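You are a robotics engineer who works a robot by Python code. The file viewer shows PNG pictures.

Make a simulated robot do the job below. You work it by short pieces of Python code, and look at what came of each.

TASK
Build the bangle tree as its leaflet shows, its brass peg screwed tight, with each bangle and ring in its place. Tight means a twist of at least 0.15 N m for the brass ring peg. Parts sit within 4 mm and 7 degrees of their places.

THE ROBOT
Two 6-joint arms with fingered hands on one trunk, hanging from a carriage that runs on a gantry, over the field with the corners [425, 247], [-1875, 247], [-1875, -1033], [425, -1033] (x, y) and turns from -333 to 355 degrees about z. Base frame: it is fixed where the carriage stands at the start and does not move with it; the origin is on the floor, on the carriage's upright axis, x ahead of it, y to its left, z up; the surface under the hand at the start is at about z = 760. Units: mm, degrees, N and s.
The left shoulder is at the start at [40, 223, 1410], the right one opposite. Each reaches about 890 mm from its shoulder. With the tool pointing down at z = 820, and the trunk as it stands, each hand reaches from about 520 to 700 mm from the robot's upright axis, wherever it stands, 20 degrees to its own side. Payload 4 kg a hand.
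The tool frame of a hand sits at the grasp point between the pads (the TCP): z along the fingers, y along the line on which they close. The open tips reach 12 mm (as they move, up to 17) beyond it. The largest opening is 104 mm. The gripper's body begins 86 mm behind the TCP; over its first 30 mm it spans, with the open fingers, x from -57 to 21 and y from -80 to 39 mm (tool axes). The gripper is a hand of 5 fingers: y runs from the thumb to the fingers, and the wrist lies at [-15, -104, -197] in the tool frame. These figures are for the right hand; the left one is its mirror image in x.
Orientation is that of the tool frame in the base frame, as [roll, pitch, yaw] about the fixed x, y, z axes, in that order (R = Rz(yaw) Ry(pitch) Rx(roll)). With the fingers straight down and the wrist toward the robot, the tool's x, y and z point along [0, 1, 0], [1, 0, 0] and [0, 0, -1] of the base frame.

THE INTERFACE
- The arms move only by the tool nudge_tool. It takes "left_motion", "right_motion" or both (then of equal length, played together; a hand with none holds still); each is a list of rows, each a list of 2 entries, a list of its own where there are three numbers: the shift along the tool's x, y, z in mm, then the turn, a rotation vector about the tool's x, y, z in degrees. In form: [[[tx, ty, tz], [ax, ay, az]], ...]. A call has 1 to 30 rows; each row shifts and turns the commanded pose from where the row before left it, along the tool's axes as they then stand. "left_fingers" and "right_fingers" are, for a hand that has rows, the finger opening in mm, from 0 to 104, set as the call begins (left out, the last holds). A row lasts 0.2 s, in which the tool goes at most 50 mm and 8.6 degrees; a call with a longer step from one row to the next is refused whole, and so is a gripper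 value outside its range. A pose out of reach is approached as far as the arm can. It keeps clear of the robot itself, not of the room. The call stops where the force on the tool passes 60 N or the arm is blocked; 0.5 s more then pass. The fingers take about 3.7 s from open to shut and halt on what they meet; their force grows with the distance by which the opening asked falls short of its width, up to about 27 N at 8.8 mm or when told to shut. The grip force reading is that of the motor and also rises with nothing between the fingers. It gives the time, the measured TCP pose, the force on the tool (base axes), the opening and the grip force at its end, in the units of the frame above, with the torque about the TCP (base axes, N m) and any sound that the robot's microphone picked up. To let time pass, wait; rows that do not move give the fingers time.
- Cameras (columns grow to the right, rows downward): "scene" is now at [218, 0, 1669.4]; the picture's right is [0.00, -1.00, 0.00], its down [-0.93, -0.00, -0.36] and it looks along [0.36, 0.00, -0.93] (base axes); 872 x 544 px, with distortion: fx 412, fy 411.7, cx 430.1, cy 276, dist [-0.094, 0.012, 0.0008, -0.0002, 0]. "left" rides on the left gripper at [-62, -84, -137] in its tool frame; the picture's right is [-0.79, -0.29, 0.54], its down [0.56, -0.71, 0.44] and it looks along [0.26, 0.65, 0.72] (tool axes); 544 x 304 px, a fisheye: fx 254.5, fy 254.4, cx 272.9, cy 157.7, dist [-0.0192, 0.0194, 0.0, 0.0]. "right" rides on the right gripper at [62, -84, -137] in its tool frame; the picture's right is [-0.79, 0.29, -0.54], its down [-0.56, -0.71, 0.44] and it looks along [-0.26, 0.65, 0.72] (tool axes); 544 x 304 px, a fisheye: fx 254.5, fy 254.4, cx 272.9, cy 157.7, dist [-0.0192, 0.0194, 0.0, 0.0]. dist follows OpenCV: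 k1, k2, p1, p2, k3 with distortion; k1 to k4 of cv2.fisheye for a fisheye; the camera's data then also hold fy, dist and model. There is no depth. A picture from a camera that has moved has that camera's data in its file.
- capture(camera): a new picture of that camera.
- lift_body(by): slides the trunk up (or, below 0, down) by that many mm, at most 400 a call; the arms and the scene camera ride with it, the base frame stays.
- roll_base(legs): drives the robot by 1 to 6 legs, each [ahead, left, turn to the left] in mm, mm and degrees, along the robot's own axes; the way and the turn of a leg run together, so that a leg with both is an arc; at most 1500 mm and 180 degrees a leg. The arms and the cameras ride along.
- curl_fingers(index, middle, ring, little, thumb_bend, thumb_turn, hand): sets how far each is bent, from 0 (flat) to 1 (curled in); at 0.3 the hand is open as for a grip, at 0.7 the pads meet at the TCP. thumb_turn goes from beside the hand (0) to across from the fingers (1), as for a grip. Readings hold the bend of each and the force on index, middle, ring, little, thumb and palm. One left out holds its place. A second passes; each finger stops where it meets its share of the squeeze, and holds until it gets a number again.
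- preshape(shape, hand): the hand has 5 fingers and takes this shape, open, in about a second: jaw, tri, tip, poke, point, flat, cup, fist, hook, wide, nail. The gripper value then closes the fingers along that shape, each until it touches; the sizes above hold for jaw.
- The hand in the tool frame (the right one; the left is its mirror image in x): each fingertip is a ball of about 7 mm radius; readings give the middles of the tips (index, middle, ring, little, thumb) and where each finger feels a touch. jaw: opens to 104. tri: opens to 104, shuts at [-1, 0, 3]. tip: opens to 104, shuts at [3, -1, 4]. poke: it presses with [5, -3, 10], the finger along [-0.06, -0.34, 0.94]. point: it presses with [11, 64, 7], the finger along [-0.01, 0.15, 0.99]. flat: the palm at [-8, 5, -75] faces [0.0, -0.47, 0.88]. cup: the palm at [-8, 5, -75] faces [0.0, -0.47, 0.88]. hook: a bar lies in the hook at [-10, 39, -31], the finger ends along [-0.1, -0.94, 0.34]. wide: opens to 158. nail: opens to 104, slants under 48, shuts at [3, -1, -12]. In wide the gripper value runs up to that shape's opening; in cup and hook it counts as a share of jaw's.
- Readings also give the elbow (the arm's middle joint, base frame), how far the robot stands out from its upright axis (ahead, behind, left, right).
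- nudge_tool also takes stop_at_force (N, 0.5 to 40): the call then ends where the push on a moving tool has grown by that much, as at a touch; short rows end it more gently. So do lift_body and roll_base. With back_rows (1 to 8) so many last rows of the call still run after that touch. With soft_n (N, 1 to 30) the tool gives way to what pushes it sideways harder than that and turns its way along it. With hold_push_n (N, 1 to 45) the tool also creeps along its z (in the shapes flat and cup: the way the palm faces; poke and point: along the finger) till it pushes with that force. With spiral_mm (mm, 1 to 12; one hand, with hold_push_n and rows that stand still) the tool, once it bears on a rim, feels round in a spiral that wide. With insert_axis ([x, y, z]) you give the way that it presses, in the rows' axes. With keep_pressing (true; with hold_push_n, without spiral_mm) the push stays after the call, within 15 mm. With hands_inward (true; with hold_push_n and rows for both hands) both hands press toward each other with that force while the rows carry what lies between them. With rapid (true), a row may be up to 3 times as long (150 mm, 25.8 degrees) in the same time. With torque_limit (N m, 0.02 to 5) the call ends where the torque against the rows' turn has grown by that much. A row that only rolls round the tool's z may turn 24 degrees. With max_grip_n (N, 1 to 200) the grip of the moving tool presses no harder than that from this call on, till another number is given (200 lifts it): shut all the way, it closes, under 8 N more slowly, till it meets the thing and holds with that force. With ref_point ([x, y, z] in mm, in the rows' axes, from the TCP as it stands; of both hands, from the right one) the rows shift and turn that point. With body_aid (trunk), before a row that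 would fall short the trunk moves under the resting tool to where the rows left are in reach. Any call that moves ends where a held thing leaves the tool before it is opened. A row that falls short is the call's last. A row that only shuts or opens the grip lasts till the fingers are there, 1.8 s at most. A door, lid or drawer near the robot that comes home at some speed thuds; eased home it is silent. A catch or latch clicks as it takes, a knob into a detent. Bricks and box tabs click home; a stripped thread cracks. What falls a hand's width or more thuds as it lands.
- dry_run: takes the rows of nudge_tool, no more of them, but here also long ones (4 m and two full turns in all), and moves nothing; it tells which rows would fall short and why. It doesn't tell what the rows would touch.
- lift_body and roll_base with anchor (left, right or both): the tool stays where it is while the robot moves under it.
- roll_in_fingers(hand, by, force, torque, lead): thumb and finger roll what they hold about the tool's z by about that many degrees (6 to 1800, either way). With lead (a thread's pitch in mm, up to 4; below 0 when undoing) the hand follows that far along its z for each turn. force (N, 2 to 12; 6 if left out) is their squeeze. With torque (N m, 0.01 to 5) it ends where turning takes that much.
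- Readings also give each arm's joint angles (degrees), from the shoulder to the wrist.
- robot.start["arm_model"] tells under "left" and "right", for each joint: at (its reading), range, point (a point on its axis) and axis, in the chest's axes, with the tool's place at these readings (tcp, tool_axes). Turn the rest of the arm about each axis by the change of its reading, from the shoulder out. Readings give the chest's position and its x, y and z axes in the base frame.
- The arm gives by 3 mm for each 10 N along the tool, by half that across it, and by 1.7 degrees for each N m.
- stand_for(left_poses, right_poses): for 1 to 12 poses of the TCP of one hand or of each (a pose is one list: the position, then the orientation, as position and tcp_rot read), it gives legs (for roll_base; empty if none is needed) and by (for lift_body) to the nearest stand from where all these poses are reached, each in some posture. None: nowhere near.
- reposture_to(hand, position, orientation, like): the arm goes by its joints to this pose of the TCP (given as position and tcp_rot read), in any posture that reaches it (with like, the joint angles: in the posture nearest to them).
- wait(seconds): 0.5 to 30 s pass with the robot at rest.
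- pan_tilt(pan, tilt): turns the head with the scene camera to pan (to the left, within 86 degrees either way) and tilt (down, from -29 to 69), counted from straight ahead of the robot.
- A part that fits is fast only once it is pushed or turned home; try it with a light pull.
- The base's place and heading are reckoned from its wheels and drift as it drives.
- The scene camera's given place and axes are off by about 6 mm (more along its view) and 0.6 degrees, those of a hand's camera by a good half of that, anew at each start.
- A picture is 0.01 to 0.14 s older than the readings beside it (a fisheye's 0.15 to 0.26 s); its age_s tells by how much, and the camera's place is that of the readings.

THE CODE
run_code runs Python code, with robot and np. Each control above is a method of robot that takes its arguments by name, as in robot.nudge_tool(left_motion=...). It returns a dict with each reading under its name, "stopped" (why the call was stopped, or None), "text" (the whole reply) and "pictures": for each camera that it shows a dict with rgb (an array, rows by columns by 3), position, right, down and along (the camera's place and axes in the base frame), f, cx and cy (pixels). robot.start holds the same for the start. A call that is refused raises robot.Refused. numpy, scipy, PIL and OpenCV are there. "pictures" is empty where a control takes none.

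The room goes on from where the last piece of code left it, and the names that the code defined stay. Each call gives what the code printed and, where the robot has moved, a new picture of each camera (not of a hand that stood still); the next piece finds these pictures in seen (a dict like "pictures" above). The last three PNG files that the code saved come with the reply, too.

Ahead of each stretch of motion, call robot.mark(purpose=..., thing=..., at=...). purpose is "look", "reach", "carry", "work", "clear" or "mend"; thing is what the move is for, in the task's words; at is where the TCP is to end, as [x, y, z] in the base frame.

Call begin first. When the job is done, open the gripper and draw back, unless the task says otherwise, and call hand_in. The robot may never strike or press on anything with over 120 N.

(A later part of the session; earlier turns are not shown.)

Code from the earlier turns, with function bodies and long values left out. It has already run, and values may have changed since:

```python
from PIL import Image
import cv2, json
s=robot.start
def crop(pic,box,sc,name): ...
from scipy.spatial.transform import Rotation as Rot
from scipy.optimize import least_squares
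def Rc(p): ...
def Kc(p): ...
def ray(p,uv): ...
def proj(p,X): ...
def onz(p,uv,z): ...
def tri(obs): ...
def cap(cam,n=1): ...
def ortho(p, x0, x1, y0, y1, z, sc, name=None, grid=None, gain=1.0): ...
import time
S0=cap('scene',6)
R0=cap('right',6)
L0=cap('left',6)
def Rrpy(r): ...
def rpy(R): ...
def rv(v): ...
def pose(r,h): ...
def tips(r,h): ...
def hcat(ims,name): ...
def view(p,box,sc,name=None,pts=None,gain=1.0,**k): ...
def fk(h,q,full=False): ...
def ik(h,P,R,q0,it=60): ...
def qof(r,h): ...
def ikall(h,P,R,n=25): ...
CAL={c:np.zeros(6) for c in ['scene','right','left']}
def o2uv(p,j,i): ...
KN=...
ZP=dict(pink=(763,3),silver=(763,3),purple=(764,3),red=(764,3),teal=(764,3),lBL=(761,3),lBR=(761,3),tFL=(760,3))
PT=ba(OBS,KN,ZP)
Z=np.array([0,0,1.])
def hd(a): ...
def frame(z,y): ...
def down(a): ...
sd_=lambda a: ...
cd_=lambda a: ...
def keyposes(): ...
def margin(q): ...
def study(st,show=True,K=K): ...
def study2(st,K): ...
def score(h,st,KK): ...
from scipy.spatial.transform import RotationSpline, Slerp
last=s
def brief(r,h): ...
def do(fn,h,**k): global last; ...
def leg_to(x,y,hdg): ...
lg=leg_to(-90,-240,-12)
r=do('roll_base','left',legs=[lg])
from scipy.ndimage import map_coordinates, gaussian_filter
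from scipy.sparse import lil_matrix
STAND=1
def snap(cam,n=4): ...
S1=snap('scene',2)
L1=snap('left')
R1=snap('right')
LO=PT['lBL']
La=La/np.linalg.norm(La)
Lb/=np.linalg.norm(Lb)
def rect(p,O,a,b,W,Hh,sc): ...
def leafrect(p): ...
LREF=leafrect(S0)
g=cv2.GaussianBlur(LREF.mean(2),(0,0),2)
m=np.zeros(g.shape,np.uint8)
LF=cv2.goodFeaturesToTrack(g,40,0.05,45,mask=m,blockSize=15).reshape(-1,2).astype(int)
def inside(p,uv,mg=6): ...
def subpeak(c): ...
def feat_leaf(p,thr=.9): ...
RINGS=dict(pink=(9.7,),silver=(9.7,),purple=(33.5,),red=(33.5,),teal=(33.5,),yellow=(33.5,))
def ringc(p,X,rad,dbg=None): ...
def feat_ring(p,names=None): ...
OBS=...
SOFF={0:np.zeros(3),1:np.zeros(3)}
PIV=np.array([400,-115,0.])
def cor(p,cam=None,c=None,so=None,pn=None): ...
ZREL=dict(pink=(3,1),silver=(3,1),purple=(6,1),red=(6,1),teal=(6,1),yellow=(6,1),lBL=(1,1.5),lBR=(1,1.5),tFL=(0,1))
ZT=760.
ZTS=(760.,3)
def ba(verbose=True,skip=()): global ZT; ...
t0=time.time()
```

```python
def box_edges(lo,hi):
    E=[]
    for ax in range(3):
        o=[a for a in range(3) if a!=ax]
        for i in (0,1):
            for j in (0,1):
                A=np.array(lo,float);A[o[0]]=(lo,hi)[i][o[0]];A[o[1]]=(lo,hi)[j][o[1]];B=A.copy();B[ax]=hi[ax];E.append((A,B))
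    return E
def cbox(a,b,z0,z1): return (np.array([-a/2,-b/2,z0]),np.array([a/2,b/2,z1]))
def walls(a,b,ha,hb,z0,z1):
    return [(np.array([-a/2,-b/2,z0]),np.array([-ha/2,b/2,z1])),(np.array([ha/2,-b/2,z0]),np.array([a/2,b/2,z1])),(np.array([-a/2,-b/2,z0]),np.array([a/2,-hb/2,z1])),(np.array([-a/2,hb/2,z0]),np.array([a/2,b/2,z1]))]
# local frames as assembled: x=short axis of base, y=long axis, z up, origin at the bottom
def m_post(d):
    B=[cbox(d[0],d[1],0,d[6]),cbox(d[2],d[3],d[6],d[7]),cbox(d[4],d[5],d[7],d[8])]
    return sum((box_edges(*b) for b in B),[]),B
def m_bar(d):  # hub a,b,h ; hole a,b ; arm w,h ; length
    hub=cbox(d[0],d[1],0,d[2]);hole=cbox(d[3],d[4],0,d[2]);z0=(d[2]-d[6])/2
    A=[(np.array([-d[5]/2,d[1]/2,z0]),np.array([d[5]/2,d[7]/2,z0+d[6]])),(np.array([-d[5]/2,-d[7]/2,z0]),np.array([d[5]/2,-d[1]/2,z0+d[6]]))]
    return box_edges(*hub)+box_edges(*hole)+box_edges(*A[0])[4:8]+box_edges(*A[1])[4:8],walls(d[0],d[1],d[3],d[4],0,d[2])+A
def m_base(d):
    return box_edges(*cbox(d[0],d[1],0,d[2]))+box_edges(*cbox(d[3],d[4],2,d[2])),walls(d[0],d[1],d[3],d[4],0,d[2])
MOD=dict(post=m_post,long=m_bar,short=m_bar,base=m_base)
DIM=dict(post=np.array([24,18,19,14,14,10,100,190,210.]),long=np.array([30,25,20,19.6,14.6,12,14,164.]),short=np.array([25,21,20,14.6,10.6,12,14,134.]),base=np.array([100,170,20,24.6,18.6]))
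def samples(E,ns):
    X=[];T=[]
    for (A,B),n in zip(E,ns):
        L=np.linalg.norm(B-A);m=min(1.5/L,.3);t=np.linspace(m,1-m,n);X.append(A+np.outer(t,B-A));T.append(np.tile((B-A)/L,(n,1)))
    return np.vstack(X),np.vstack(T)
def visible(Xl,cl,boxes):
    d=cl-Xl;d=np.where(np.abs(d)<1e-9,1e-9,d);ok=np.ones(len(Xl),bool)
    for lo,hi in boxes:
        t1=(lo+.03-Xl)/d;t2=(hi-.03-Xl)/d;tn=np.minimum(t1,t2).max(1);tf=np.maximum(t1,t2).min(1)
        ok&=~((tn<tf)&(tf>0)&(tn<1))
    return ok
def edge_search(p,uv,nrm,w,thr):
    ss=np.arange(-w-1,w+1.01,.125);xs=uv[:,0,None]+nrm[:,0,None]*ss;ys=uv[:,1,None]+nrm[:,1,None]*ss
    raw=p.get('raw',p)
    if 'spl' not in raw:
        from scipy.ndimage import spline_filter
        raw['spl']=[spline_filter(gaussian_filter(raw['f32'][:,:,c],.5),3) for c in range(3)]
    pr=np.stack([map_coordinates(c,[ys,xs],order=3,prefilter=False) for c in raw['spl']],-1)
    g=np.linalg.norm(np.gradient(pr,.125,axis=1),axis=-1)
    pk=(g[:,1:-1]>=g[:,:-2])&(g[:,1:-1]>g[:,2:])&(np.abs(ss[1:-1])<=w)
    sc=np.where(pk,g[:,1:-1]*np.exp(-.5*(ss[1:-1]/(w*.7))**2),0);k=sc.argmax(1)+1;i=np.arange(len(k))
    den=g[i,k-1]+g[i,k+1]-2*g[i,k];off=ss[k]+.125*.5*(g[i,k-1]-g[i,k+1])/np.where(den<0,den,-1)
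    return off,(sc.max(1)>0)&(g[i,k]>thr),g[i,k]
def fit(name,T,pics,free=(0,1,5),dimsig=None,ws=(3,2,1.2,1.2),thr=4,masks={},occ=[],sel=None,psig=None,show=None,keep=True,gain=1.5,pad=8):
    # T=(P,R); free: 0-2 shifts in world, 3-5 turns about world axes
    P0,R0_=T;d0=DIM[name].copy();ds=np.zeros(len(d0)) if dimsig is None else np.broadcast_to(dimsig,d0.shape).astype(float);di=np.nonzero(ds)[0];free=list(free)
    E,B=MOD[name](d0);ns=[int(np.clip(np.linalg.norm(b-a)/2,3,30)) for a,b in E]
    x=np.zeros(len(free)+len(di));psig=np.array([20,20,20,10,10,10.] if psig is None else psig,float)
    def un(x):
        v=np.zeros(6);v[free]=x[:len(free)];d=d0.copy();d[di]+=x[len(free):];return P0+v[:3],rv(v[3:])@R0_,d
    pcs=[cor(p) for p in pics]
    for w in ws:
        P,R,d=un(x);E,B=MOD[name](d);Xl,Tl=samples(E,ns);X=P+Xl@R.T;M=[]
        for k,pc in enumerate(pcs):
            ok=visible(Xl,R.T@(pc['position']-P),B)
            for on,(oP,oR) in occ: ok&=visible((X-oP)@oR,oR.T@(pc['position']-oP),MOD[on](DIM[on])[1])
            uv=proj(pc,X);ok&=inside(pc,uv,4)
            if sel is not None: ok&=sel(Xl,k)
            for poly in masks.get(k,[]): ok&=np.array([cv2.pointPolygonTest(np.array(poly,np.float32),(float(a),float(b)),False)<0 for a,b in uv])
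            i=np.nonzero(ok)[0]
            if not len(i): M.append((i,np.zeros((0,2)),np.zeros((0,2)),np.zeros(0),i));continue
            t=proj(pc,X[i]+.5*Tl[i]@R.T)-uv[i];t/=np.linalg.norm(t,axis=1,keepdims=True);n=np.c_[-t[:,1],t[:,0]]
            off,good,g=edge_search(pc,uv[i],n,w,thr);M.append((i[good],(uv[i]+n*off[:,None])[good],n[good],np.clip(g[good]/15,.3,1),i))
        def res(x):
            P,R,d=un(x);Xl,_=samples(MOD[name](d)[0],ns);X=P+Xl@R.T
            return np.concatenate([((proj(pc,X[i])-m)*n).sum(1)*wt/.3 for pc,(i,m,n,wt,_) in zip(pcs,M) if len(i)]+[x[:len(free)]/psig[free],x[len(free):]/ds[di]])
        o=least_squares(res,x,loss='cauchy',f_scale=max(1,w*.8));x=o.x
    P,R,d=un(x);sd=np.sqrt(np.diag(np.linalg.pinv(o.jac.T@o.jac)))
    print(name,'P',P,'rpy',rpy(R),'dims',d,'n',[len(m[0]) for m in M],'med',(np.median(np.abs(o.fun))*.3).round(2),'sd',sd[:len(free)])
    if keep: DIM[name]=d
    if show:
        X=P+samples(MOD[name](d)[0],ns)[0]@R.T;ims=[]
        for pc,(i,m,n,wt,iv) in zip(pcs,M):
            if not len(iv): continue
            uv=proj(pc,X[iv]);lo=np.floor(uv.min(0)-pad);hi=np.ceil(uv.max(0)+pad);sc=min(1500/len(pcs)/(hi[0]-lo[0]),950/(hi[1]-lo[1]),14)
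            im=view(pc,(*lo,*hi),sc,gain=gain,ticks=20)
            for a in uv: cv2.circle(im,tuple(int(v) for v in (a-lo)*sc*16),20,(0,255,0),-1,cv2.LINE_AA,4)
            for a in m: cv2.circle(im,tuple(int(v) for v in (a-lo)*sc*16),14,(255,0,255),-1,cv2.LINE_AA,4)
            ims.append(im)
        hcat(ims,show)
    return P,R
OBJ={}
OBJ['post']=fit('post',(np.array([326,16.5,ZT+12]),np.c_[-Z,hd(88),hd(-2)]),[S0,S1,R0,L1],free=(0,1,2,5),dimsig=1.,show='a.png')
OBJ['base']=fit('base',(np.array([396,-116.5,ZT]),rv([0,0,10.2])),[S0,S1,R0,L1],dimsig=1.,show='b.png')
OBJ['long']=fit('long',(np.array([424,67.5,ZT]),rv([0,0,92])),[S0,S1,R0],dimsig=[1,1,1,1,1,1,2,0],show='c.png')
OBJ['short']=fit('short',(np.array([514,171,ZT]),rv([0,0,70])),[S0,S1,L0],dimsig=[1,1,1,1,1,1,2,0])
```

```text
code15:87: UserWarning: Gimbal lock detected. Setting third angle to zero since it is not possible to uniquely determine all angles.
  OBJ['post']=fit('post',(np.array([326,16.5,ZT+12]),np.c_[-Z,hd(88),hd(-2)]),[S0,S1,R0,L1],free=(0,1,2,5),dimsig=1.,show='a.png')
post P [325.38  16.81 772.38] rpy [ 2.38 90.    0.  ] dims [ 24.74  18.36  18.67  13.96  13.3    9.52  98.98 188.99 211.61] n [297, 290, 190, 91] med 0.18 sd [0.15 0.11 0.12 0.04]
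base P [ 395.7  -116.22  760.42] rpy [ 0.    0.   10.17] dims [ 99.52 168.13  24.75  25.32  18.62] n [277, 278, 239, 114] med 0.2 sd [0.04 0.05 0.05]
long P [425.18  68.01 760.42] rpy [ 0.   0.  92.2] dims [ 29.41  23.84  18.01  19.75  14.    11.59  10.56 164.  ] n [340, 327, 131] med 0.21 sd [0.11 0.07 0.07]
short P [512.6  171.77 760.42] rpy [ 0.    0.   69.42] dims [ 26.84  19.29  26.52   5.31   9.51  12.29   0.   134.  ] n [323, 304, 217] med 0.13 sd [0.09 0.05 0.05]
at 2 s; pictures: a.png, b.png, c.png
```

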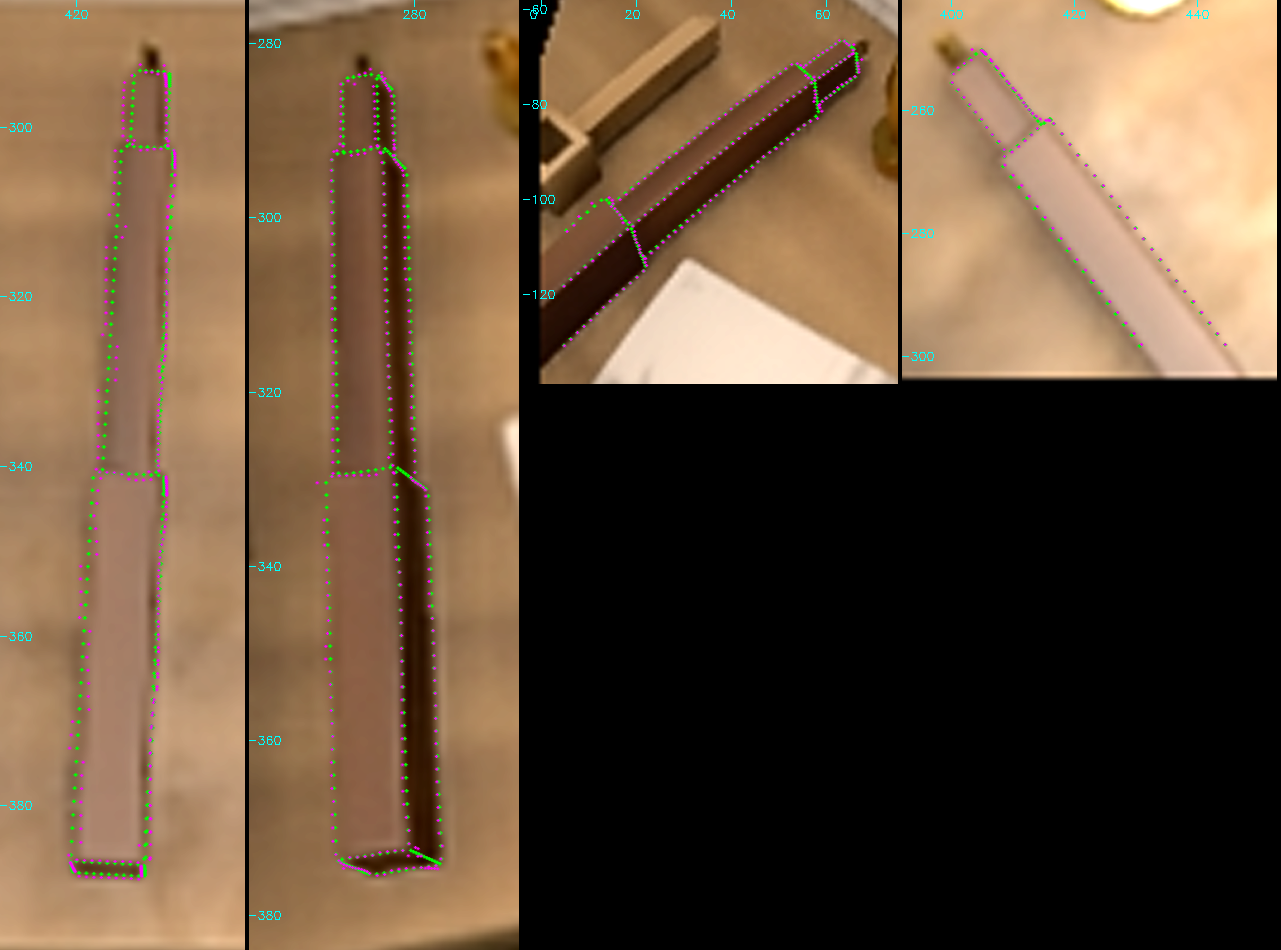

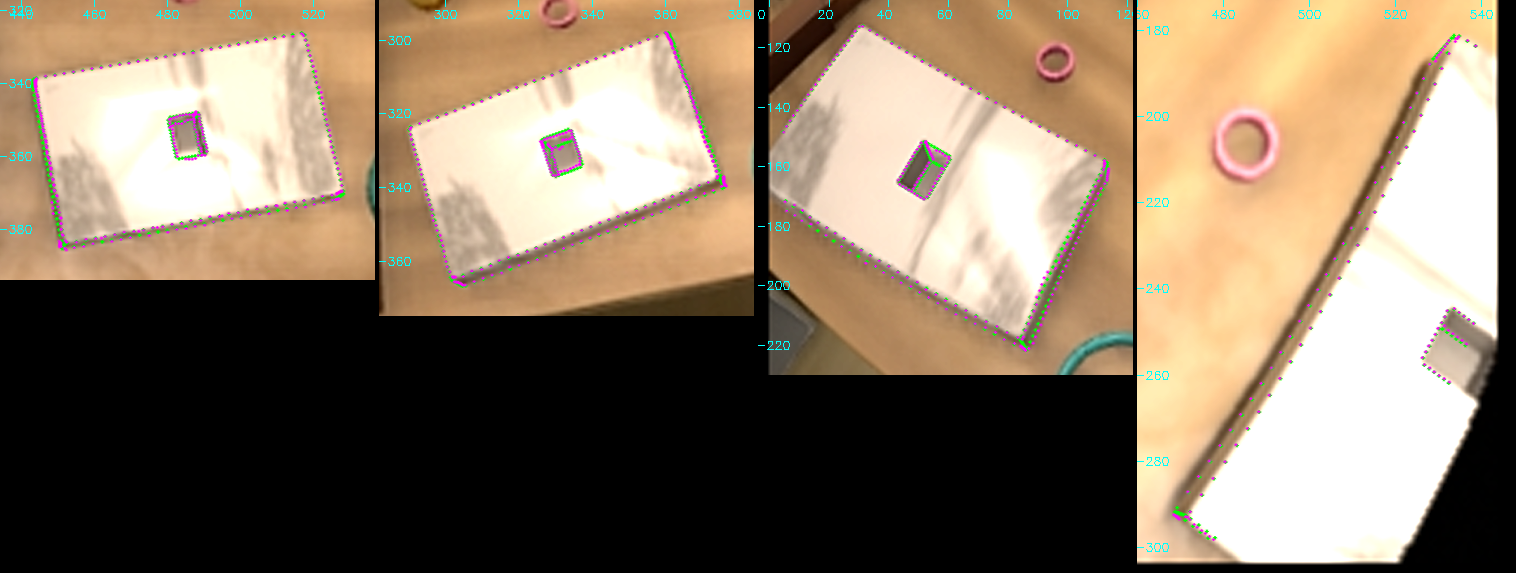

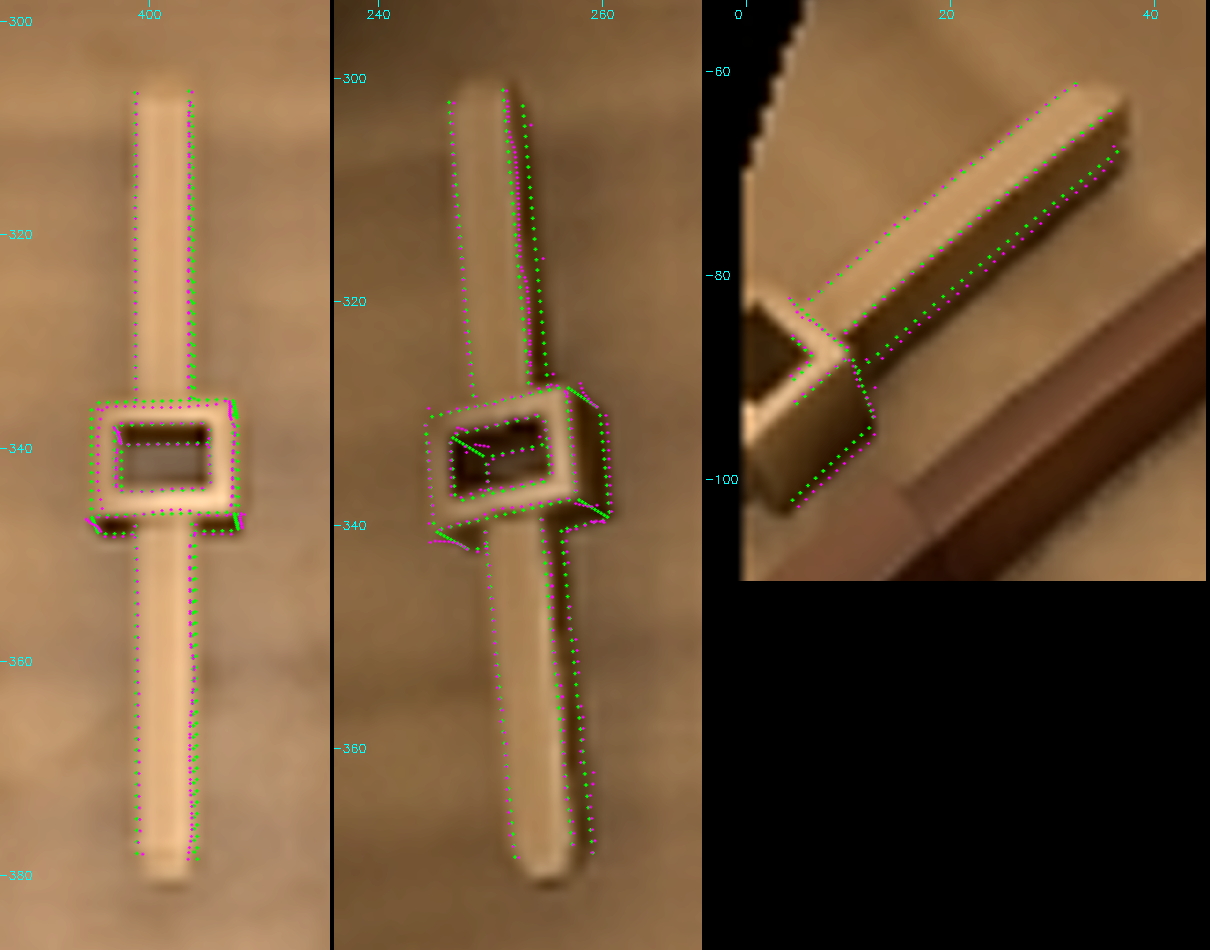

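```python
import warnings;warnings.filterwarnings('ignore')
DIM['short']=np.array([24.6,20.2,20,14.6,10.6,12,14,134.]);DIM['long']=np.array([29.6,24.2,20,19.6,14.6,12,14,164.]);DIM['post']=np.array([24,18,19,14,14,10,99,189,211.5])
def mkpath(T0,wps,v=42,w=7.8,smooth=True):
    Ps=[T0[0]];Rs=[T0[1]];ts=[0]
    for wp in wps:
        vv=wp[2] if len(wp)>2 else v
        c=max(np.linalg.norm(wp[0]-Ps[-1])/vv,np.degrees(Rot.from_matrix(Rs[-1].T@wp[1]).magnitude())/w,1e-3)
        Ps.append(np.array(wp[0],float));Rs.append(wp[1]);ts.append(ts[-1]+c)
    n=int(np.ceil(ts[-1]-1e-6));tt=np.linspace(0,ts[-1],n+1)
    P=np.c_[[np.interp(tt,ts,np.array(Ps)[:,k]) for k in range(3)]].T;Q=Slerp(ts,Rot.from_matrix(Rs))(np.clip(tt,0,ts[-1])).as_quat()
    for i in range(1,len(Q)):
        if Q[i]@Q[i-1]<0: Q[i]*=-1
    A=np.c_[P,Q]
    if smooth and n>1:
        A=np.vstack([A[:1],A[:1],A,A[-1:],A[-1:]]);A=(A[:-2]+2*A[1:-1]+A[2:])/4
    return [(a[:3],Rot.from_quat(a[3:]).as_matrix()) for a in A]
def torows(path):
    return [[np.round(R.T@(P2-P),3).tolist(),np.round(np.degrees(Rot.from_matrix(R.T@R2).as_rotvec()),3).tolist()] for (P,R),(P2,R2) in zip(path[:-1],path[1:])]
def chest(r=None):
    r=r or last;return np.array(r['chest position'],float),np.array(r['chest axes'],float).T
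HS=[((62,-84,-137),26),((45,-90,-150),26),((-15,-104,-197),58),((-15,-70,-152),40),((0,-35,-110),26),((-35,-35,-110),26),((5,5,-85),18),((-40,5,-85),18),((8,35,-62),13),((-45,25,-62),13),((5,-50,-75),22),((0,-45,-40),13)]
OBST=[]
def sdbox(X,P,R,lo,hi):
    l=(X-P)@R;d=np.maximum(lo-l,l-hi);return np.linalg.norm(np.maximum(d,0),axis=1)+np.minimum(d.max(1),0)
I3=np.eye(3);O3=np.zeros(3)
def obstacles():
    o=[('table',O3,I3,np.array([310,-1100,700]),np.array([765,226,ZT])),('leaf',LO,np.c_[La,Lb,np.cross(La,Lb)],np.array([0,0,-3]),np.array([422,302,0])),
       ('wall',O3,I3,np.array([790,-3000,0]),np.array([900,3000,3000])),('base',*OBJ['base'],*cbox(100,170,0,25))]
    return o+OBST
def check(h,path,C=None,q0=None,every=4):
    C,Rb=C or chest();q=qof(last,h) if q0 is None else q0;mn={};sg=1 if h=='right' else -1;qs=[]
    for i,(P,R) in enumerate(path):
        qn,e=ik(h,Rb.T@(P-C),Rb.T@R,q);dq=np.abs(qn-q).max();q=qn;qs.append(q)
        if i%every==0 or i==len(path)-1 or e>1 or dq>20: print('  ',i,np.round(P),np.round(q),'err',round(e,1),'dq',round(dq))
        pts=fk(h,q,True)[2]@Rb.T+C
        X=np.array([P+R@(np.array(c)*[sg,1,1]) for c,_ in HS]+list(np.linspace(pts[2],pts[4],7)));rad=np.array([r for _,r in HS]+[55]*7)
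        for o in obstacles():
            d=sdbox(X,*o[1:])-rad;k=d.argmin()
            if d[k]<mn.get(o[0],(1e9,))[0]: mn[o[0]]=(round(float(d[k])),i,int(k))
    print('  clear',mn);return q
def plan(h,wps,T0=None,dry=True,**k):
    path=mkpath(T0 or pose(last,h),wps,**k);rows=torows(path);print('rows',len(rows));check(h,path)
    if dry and len(rows)<=30: print('  dry:',robot.dry_run(**{h+'_motion':rows})['text'][:300])
    return rows
def go(h,rows,fingers=None,**k):
    for i in range(0,len(rows),30):
        a={h+'_motion':rows[i:i+30]}
        if fingers is not None and i==0: a[h+'_fingers']=fingers
        r=do('nudge_tool',h,**a,**k)
        if r['stopped']: break
    return r
def mark(p,t,at): robot.mark(purpose=p,thing=t,at=[round(float(a),1) for a in at])
STILL=[[0,0,0],[0,0,0]]
H=OBJ['base'][0]+Z*24.5;U=OBJ['base'][1][:,0];V=OBJ['base'][1][:,1]
t=22;Pp,Rp=OBJ['post']
Rg=frame(-Z*cd_(t)-Rp[:,2]*sd_(t),-Rp[:,1]);Pg=Pp+Rp[:,2]*78+Z*3
Ri=frame(U*cd_(t)-Z*sd_(t),-V)
for dz in (-40,-60,-80):
    C=(chest()[0]+Z*dz,chest()[1]);print(dz)
    check('left',mkpath((Pg,Rg),[(Pg+Z*40,Rg),(Pg+[0,-30,90],Slerp([0,1],Rot.from_matrix([Rg,Ri]))(.33).as_matrix()),(H+Z*100,Ri),(H+Z*58,Ri)]),C,np.array([31,17,44,52,-97,-84.]),2)
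```

```text
-40
   0 [403.  14. 775.] [ 38.  18.  26.  49. -94. -97.] err 0.0 dq 18
   2 [403.  12. 809.] [  26.   21.   54.   56. -101.  -84.] err 0.0 dq 17
   4 [403.  -2. 841.] [ 12.  24.  83.  60. -95. -75.] err 0.0 dq 13
   6 [403. -18. 863.] [  1.  25. 102.  57. -83. -73.] err 0.0 dq 8
   8 [401. -42. 870.] [ -7.  21. 112.  46. -70. -76.] err 0.0 dq 6
   10 [399. -67. 875.] [-14.  12. 116.  35. -57. -85.] err 0.0 dq 7
   12 [398. -92. 880.] [-20.   3. 117.  31. -42. -99.] err 0.0 dq 8
   14 [ 396. -113.  873.] [ -23.   -3.  113.   40.  -26. -121.] err 0.0 dq 12
   16 [ 396. -116.  843.] [ -22.   -2.  106.   51.  -21. -133.] err 0.0 dq 3
  clear {'table': (39, 0, 11), 'leaf': (99, 0, 9), 'wall': (237, 1, 2), 'base': (36, 0, 9)}
-60
   0 [403.  14. 775.] [  31.   20.   43.   53. -100.  -89.] err 0.0 dq 5
   2 [403.  12. 809.] [  24.   22.   61.   58. -104.  -80.] err 0.0 dq 13
   4 [403.  -2. 841.] [ 12.  26.  87.  62. -97. -72.] err 0.0 dq 12
   6 [403. -18. 863.] [  1.  27. 105.  58. -85. -70.] err 0.0 dq 8
   8 [401. -42. 870.] [ -7.  22. 115.  46. -72. -73.] err 0.0 dq 6
   10 [399. -67. 875.] [-14.  13. 120.  35. -60. -82.] err 0.0 dq 7
   12 [398. -92. 880.] [-20.   3. 120.  29. -44. -97.] err 0.0 dq 8
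   14 [ 396. -113.  873.] [ -23.   -3.  116.   37.  -29. -118.] err 0.0 dq 11
   16 [ 396. -116.  843.] [ -22.   -3.  110.   46.  -23. -128.] err 0.0 dq 2
  clear {'table': (39, 0, 11), 'leaf': (99, 0, 9), 'wall': (237, 1, 2), 'base': (36, 0, 9)}
-80
   0 [403.  14. 775.] [  28.   21.   52.   55. -103.  -84.] err 0.0 dq 8
   2 [403.  12. 809.] [  23.   23.   67.   60. -106.  -76.] err 0.0 dq 11
   4 [403.  -2. 841.] [ 12.  27.  91.  64. -98. -69.] err 0.0 dq 11
   6 [403. -18. 863.] [  1.  29. 108.  59. -86. -67.] err 0.0 dq 8
   8 [401. -42. 870.] [ -7.  24. 118.  47. -74. -70.] err 0.0 dq 7
   10 [399. -67. 875.] [-14.  14. 123.  34. -62. -80.] err 0.0 dq 6
   12 [398. -92. 880.] [-20.   3. 123.  27. -47. -95.] err 0.0 dq 8
   14 [ 396. -113.  873.] [ -23.   -4.  119.   33.  -32. -115.] err 0.0 dq 10
   16 [ 396. -116.  843.] [ -23.   -4.  114.   41.  -26. -123.] err 0.0 dq 2
  clear {'table': (39, 0, 11), 'leaf': (99, 0, 9), 'wall': (237, 1, 2), 'base': (36, 0, 9)}
at 2 s; pictures: none, as the robot has not moved
```

```python
rows=plan('left',[(Pg+Z*80,Rg)])
```

```text
rows 13
   0 [ 581.   50. 1004.] [ 22.  23.  87.  23. -72.  -1.] err 0.0 dq 0
   4 [533.  40. 964.] [ 19.  28.  86.  45. -75. -22.] err 0.0 dq 7
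   8 [468.  27. 910.] [ 21.  28.  74.  61. -88. -52.] err 0.0 dq 8
   12 [407.  14. 859.] [  27.   21.   54.   56. -103.  -82.] err 0.0 dq 6
   13 [403.  14. 855.] [  28.   21.   52.   55. -103.  -84.] err 0.0 dq 2
  clear {'table': (119, 13, 11), 'leaf': (96, 0, 8), 'wall': (162, 0, 9), 'base': (104, 13, 9)}
  dry: every row is in reach
left fingertips at the last pose, as now bent (base frame): [[389.0, -43.0, 857.0], [408.0, -45.0, 848.0], [429.0, -46.0, 844.0], [459.0, -43.0, 852.0], [405.0, 74.0, 854.0]]
at 2 s; pictures: scene
```

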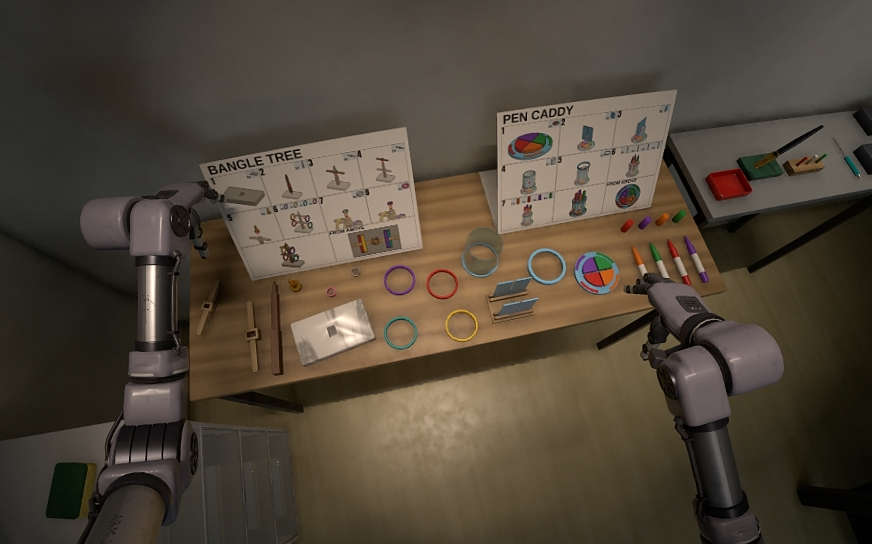

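```python
mark('reach','post of the bangle tree',Pg)
r=do('preshape','left',shape='tri',hand='left');print(r['left_fingertips'],r['left_bend'])
for t in (10,14):
  Rg=frame(-Z*cd_(t)-Rp[:,2]*sd_(t),-Rp[:,1]);Ri=frame(U*cd_(t)-Z*sd_(t),-V)
  for dz in (-30,-60):
    C=(chest()[0]+Z*dz,chest()[1]);print(t,dz)
    check('left',mkpath((Pg,Rg),[(Pg+Z*40,Rg),(Pg+[0,-30,90],Slerp([0,1],Rot.from_matrix([Rg,Ri]))(.33).as_matrix()),(H+Z*100,Ri),(H+Z*58,Ri)]),C,np.array([31,17,44,52,-97,-84.]),7)
```

```text
t 3.1 stop: None | P [580.9, 50.3, 1004.5] rot [-179.9, 0.0, 78.2] F [1.1, 0.3, 0.7] M [0.02, -0.01, -0.01] open 103.8 gf 0.0 ff [0.1, 0.0, 0.1, 0.1, 0.0, 0.1] q [22.4, 23.1, 0.0, 86.4, 23.4, -72.1, -1.4] chest [-86.2, -241.4, 1409.1]
[[-10.9, 58.2, 2.9], [9.9, 59.4, 4.2], [25.8, -6.8, -53.1], [41.9, -9.8, -56.5], [0.4, -58.8, 1.9]] [0.3, 0.3, 0.93, 0.92, 0.3, 0.98]
10 -30
   0 [403.  14. 775.] [ 21.  21.  56.  56. -91. -92.] err 0.0 dq 12
   7 [402. -30. 868.] [-10.  23. 110.  48. -64. -81.] err 0.0 dq 7
   14 [ 396. -113.  873.] [ -23.    3.  107.   78.  -15. -161.] err 0.0 dq 24
   15 [ 396. -116.  853.] [ -22.    6.  101.  104.  -14. -172.] err 46.4 dq 27
   16 [ 396. -116.  843.] [ -21.    7.   98.  113.  -15. -172.] err 73.0 dq 8
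  clear {'table': (41, 0, 11), 'leaf': (114, 0, 9), 'wall': (275, 0, 2), 'base': (39, 0, 9)}
10 -60
   0 [403.  14. 775.] [ 18.  23.  66.  59. -94. -86.] err 0.0 dq 22
   7 [402. -30. 868.] [-11.  26. 115.  49. -66. -77.] err 0.0 dq 6
   14 [ 396. -113.  873.] [ -25.   -0.  113.   63.  -17. -147.] err 0.0 dq 19
   16 [ 396. -116.  843.] [ -23.    4.  106.   88.  -14. -171.] err 0.0 dq 7
  clear {'table': (41, 0, 11), 'leaf': (114, 0, 9), 'wall': (275, 0, 2), 'base': (39, 0, 9)}
14 -30
   0 [403.  14. 775.] [ 26.  20.  48.  54. -92. -93.] err 0.0 dq 9
   7 [402. -30. 868.] [ -8.  23. 109.  49. -68. -79.] err 0.0 dq 7
   14 [ 396. -113.  873.] [ -23.    0.  109.   62.  -18. -144.] err 0.0 dq 18
   16 [ 396. -116.  843.] [ -21.    3.  102.   86.  -15. -167.] err 0.0 dq 7
  clear {'table': (41, 0, 11), 'leaf': (109, 0, 9), 'wall': (262, 0, 2), 'base': (38, 0, 9)}
14 -60
   0 [403.  14. 775.] [ 22.  22.  60.  57. -97. -86.] err 0.0 dq 16
   7 [402. -30. 868.] [ -8.  26. 114.  50. -70. -75.] err 0.0 dq 6
   14 [ 396. -113.  873.] [ -24.   -2.  114.   51.  -21. -135.] err 0.0 dq 15
   16 [ 396. -116.  843.] [ -23.    0.  108.   68.  -17. -151.] err 0.0 dq 5
  clear {'table': (41, 0, 11), 'leaf': (109, 0, 9), 'wall': (262, 0, 2), 'base': (38, 0, 9)}
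at 3 s; pictures: scene
```

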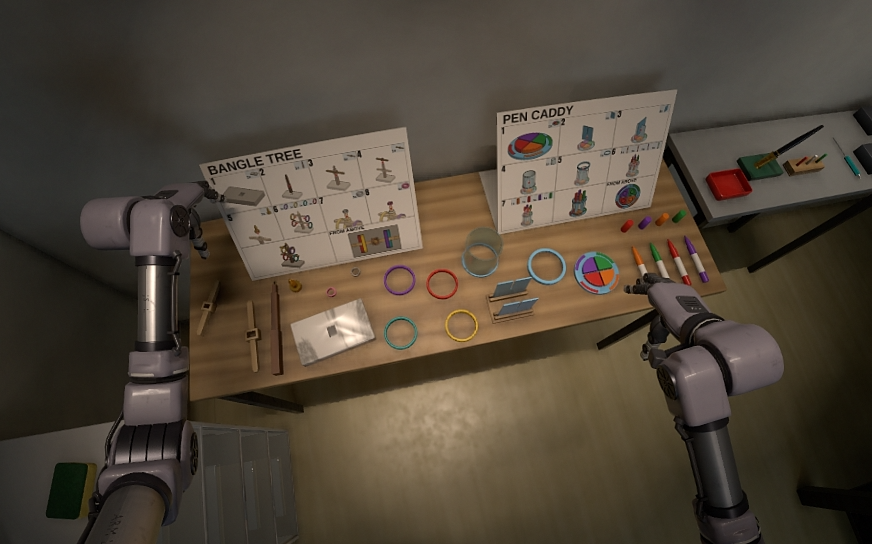

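```python
t=20
Rg=frame(-Z*cd_(t)-Rp[:,2]*sd_(t),-Rp[:,1]);Pg=Pp+Rp[:,2]*81+Z*3.5
rows=plan('left',[(Pg+Z*100,Rg)],dry=False)
mark('reach','post of the bangle tree',Pg)
r=go('left',rows,36)
L2=snap('left')
r=do('lift_body','left',by=-60)
print(Pg+Z*40,rpy(Rg),r['left_fingertips'])
L3=snap('left');S3=snap('scene',2)
```

```text
rows 13
   0 [ 581.   50. 1004.] [ 22.  23.  87.  23. -72.  -1.] err 0.0 dq 0
   4 [533.  40. 969.] [ 18.  28.  87.  45. -76. -21.] err 0.0 dq 7
   8 [470.  27. 923.] [ 20.  29.  77.  61. -88. -51.] err 0.0 dq 7
   12 [410.  14. 879.] [  24.   23.   63.   59. -104.  -78.] err 0.0 dq 5
   13 [406.  13. 876.] [  25.   22.   61.   58. -105.  -80.] err 0.0 dq 2
  clear {'table': (140, 13, 11), 'leaf': (97, 0, 8), 'wall': (162, 0, 9), 'base': (126, 13, 9)}
t 6.3 stop: None | P [406.7, 15.6, 878.1] rot [179.7, 19.7, -2.7] F [0.2, 0.3, 0.7] M [0.03, -0.01, 0.0] open 35.8 gf 0.0 ff [0.0, 0.1, 0.0, 0.0, 0.1, 0.0] q [25.2, 22.6, 0.0, 61.0, 58.6, -105.0, -80.1] chest [-86.2, -241.4, 1409.1]
   extra {"left joints allow a turn about the tool's z of": [20.0, -210.0]}
t 7.6 stop: None | P [408.4, 15.4, 818.2] rot [179.7, 19.7, -2.7] F [0.6, -0.7, -0.3] M [0.02, -0.02, 0.02] open 35.8 gf 0.1 ff [0.0, 0.0, 0.0, 0.1, 0.0, 0.0] q [25.2, 22.6, 0.0, 61.2, 58.6, -105.0, -80.0] chest [-86.7, -240.7, 1350.3]
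[406.31  13.45 815.88] [180.    20.    -2.38] [[-7.6, 24.9, 3.3], [10.0, 24.5, 4.4], [26.0, -8.2, -54.6], [42.0, -9.8, -62.4], [-0.8, -25.7, 3.0]]
at 8 s; pictures: scene, right, left
```

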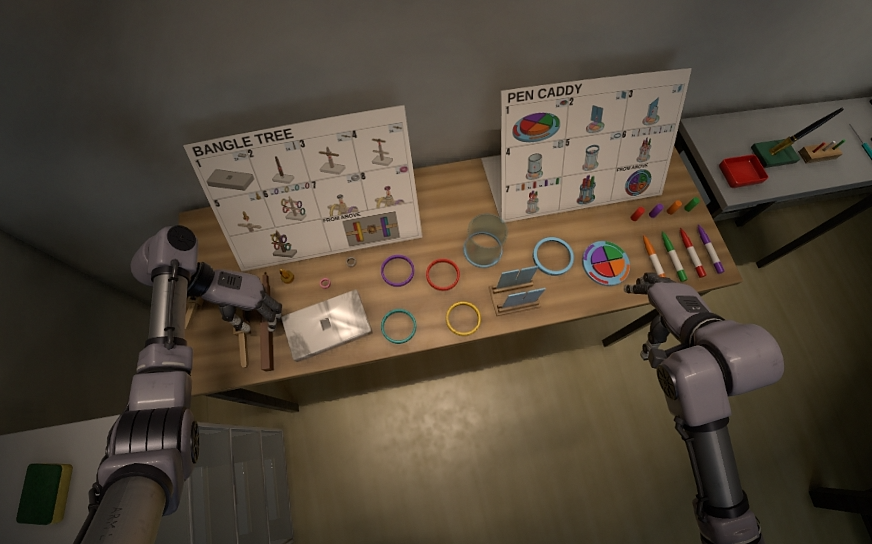

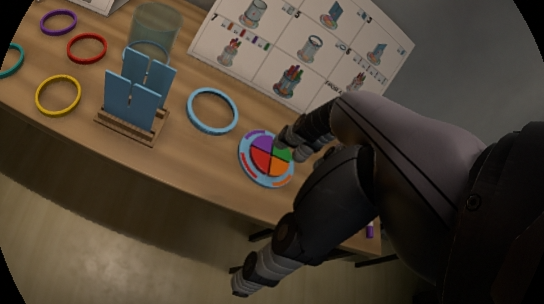

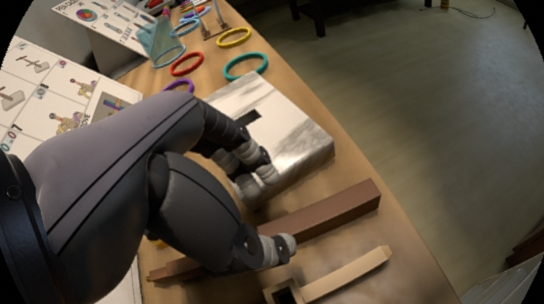

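```python
def wire(name,T,p=None):
    P,R=T;E,B=MOD[name](DIM[name]);ns=[int(np.clip(np.linalg.norm(b-a)/1.5,4,80)) for a,b in E];Xl,_=samples(E,ns)
    if p is not None: Xl=Xl[visible(Xl,R.T@(p['position']-P),B)]
    return P+Xl@R.T
def over(p,box,sc,name=None,objs=None,gain=1.5,extra=None,**k):
    pc=cor(p);im=view(pc,box,sc,gain=gain,**k)
    Xs=[wire(n,T,pc) for n,T in (objs if objs is not None else OBJ).items()]+([extra] if extra is not None else [])
    for X in Xs:
        for a in proj(pc,X): cv2.circle(im,tuple(int(v) for v in (a-box[:2])*sc*16),14,(0,255,0),-1,cv2.LINE_AA,4)
    if name: Image.fromarray(im).save(name)
    return im
over(L2,(130,20,420,304),4,'a.png',ticks=20);over(L3,(130,20,420,304),4,'b.png',ticks=20)
for nm,p in dict(L2=L2,L3=L3,S3=S3).items():
    a=feat_leaf(p);b=feat_ring(p);print(nm,len(a),[o[1] for o in b]);OBS+=a+b
```

```text
L2 11 []
L3 12 []
S3 40 ['pink', 'silver', 'purple', 'red', 'teal', 'yellow']
at 8 s; pictures: a.png, b.png
```

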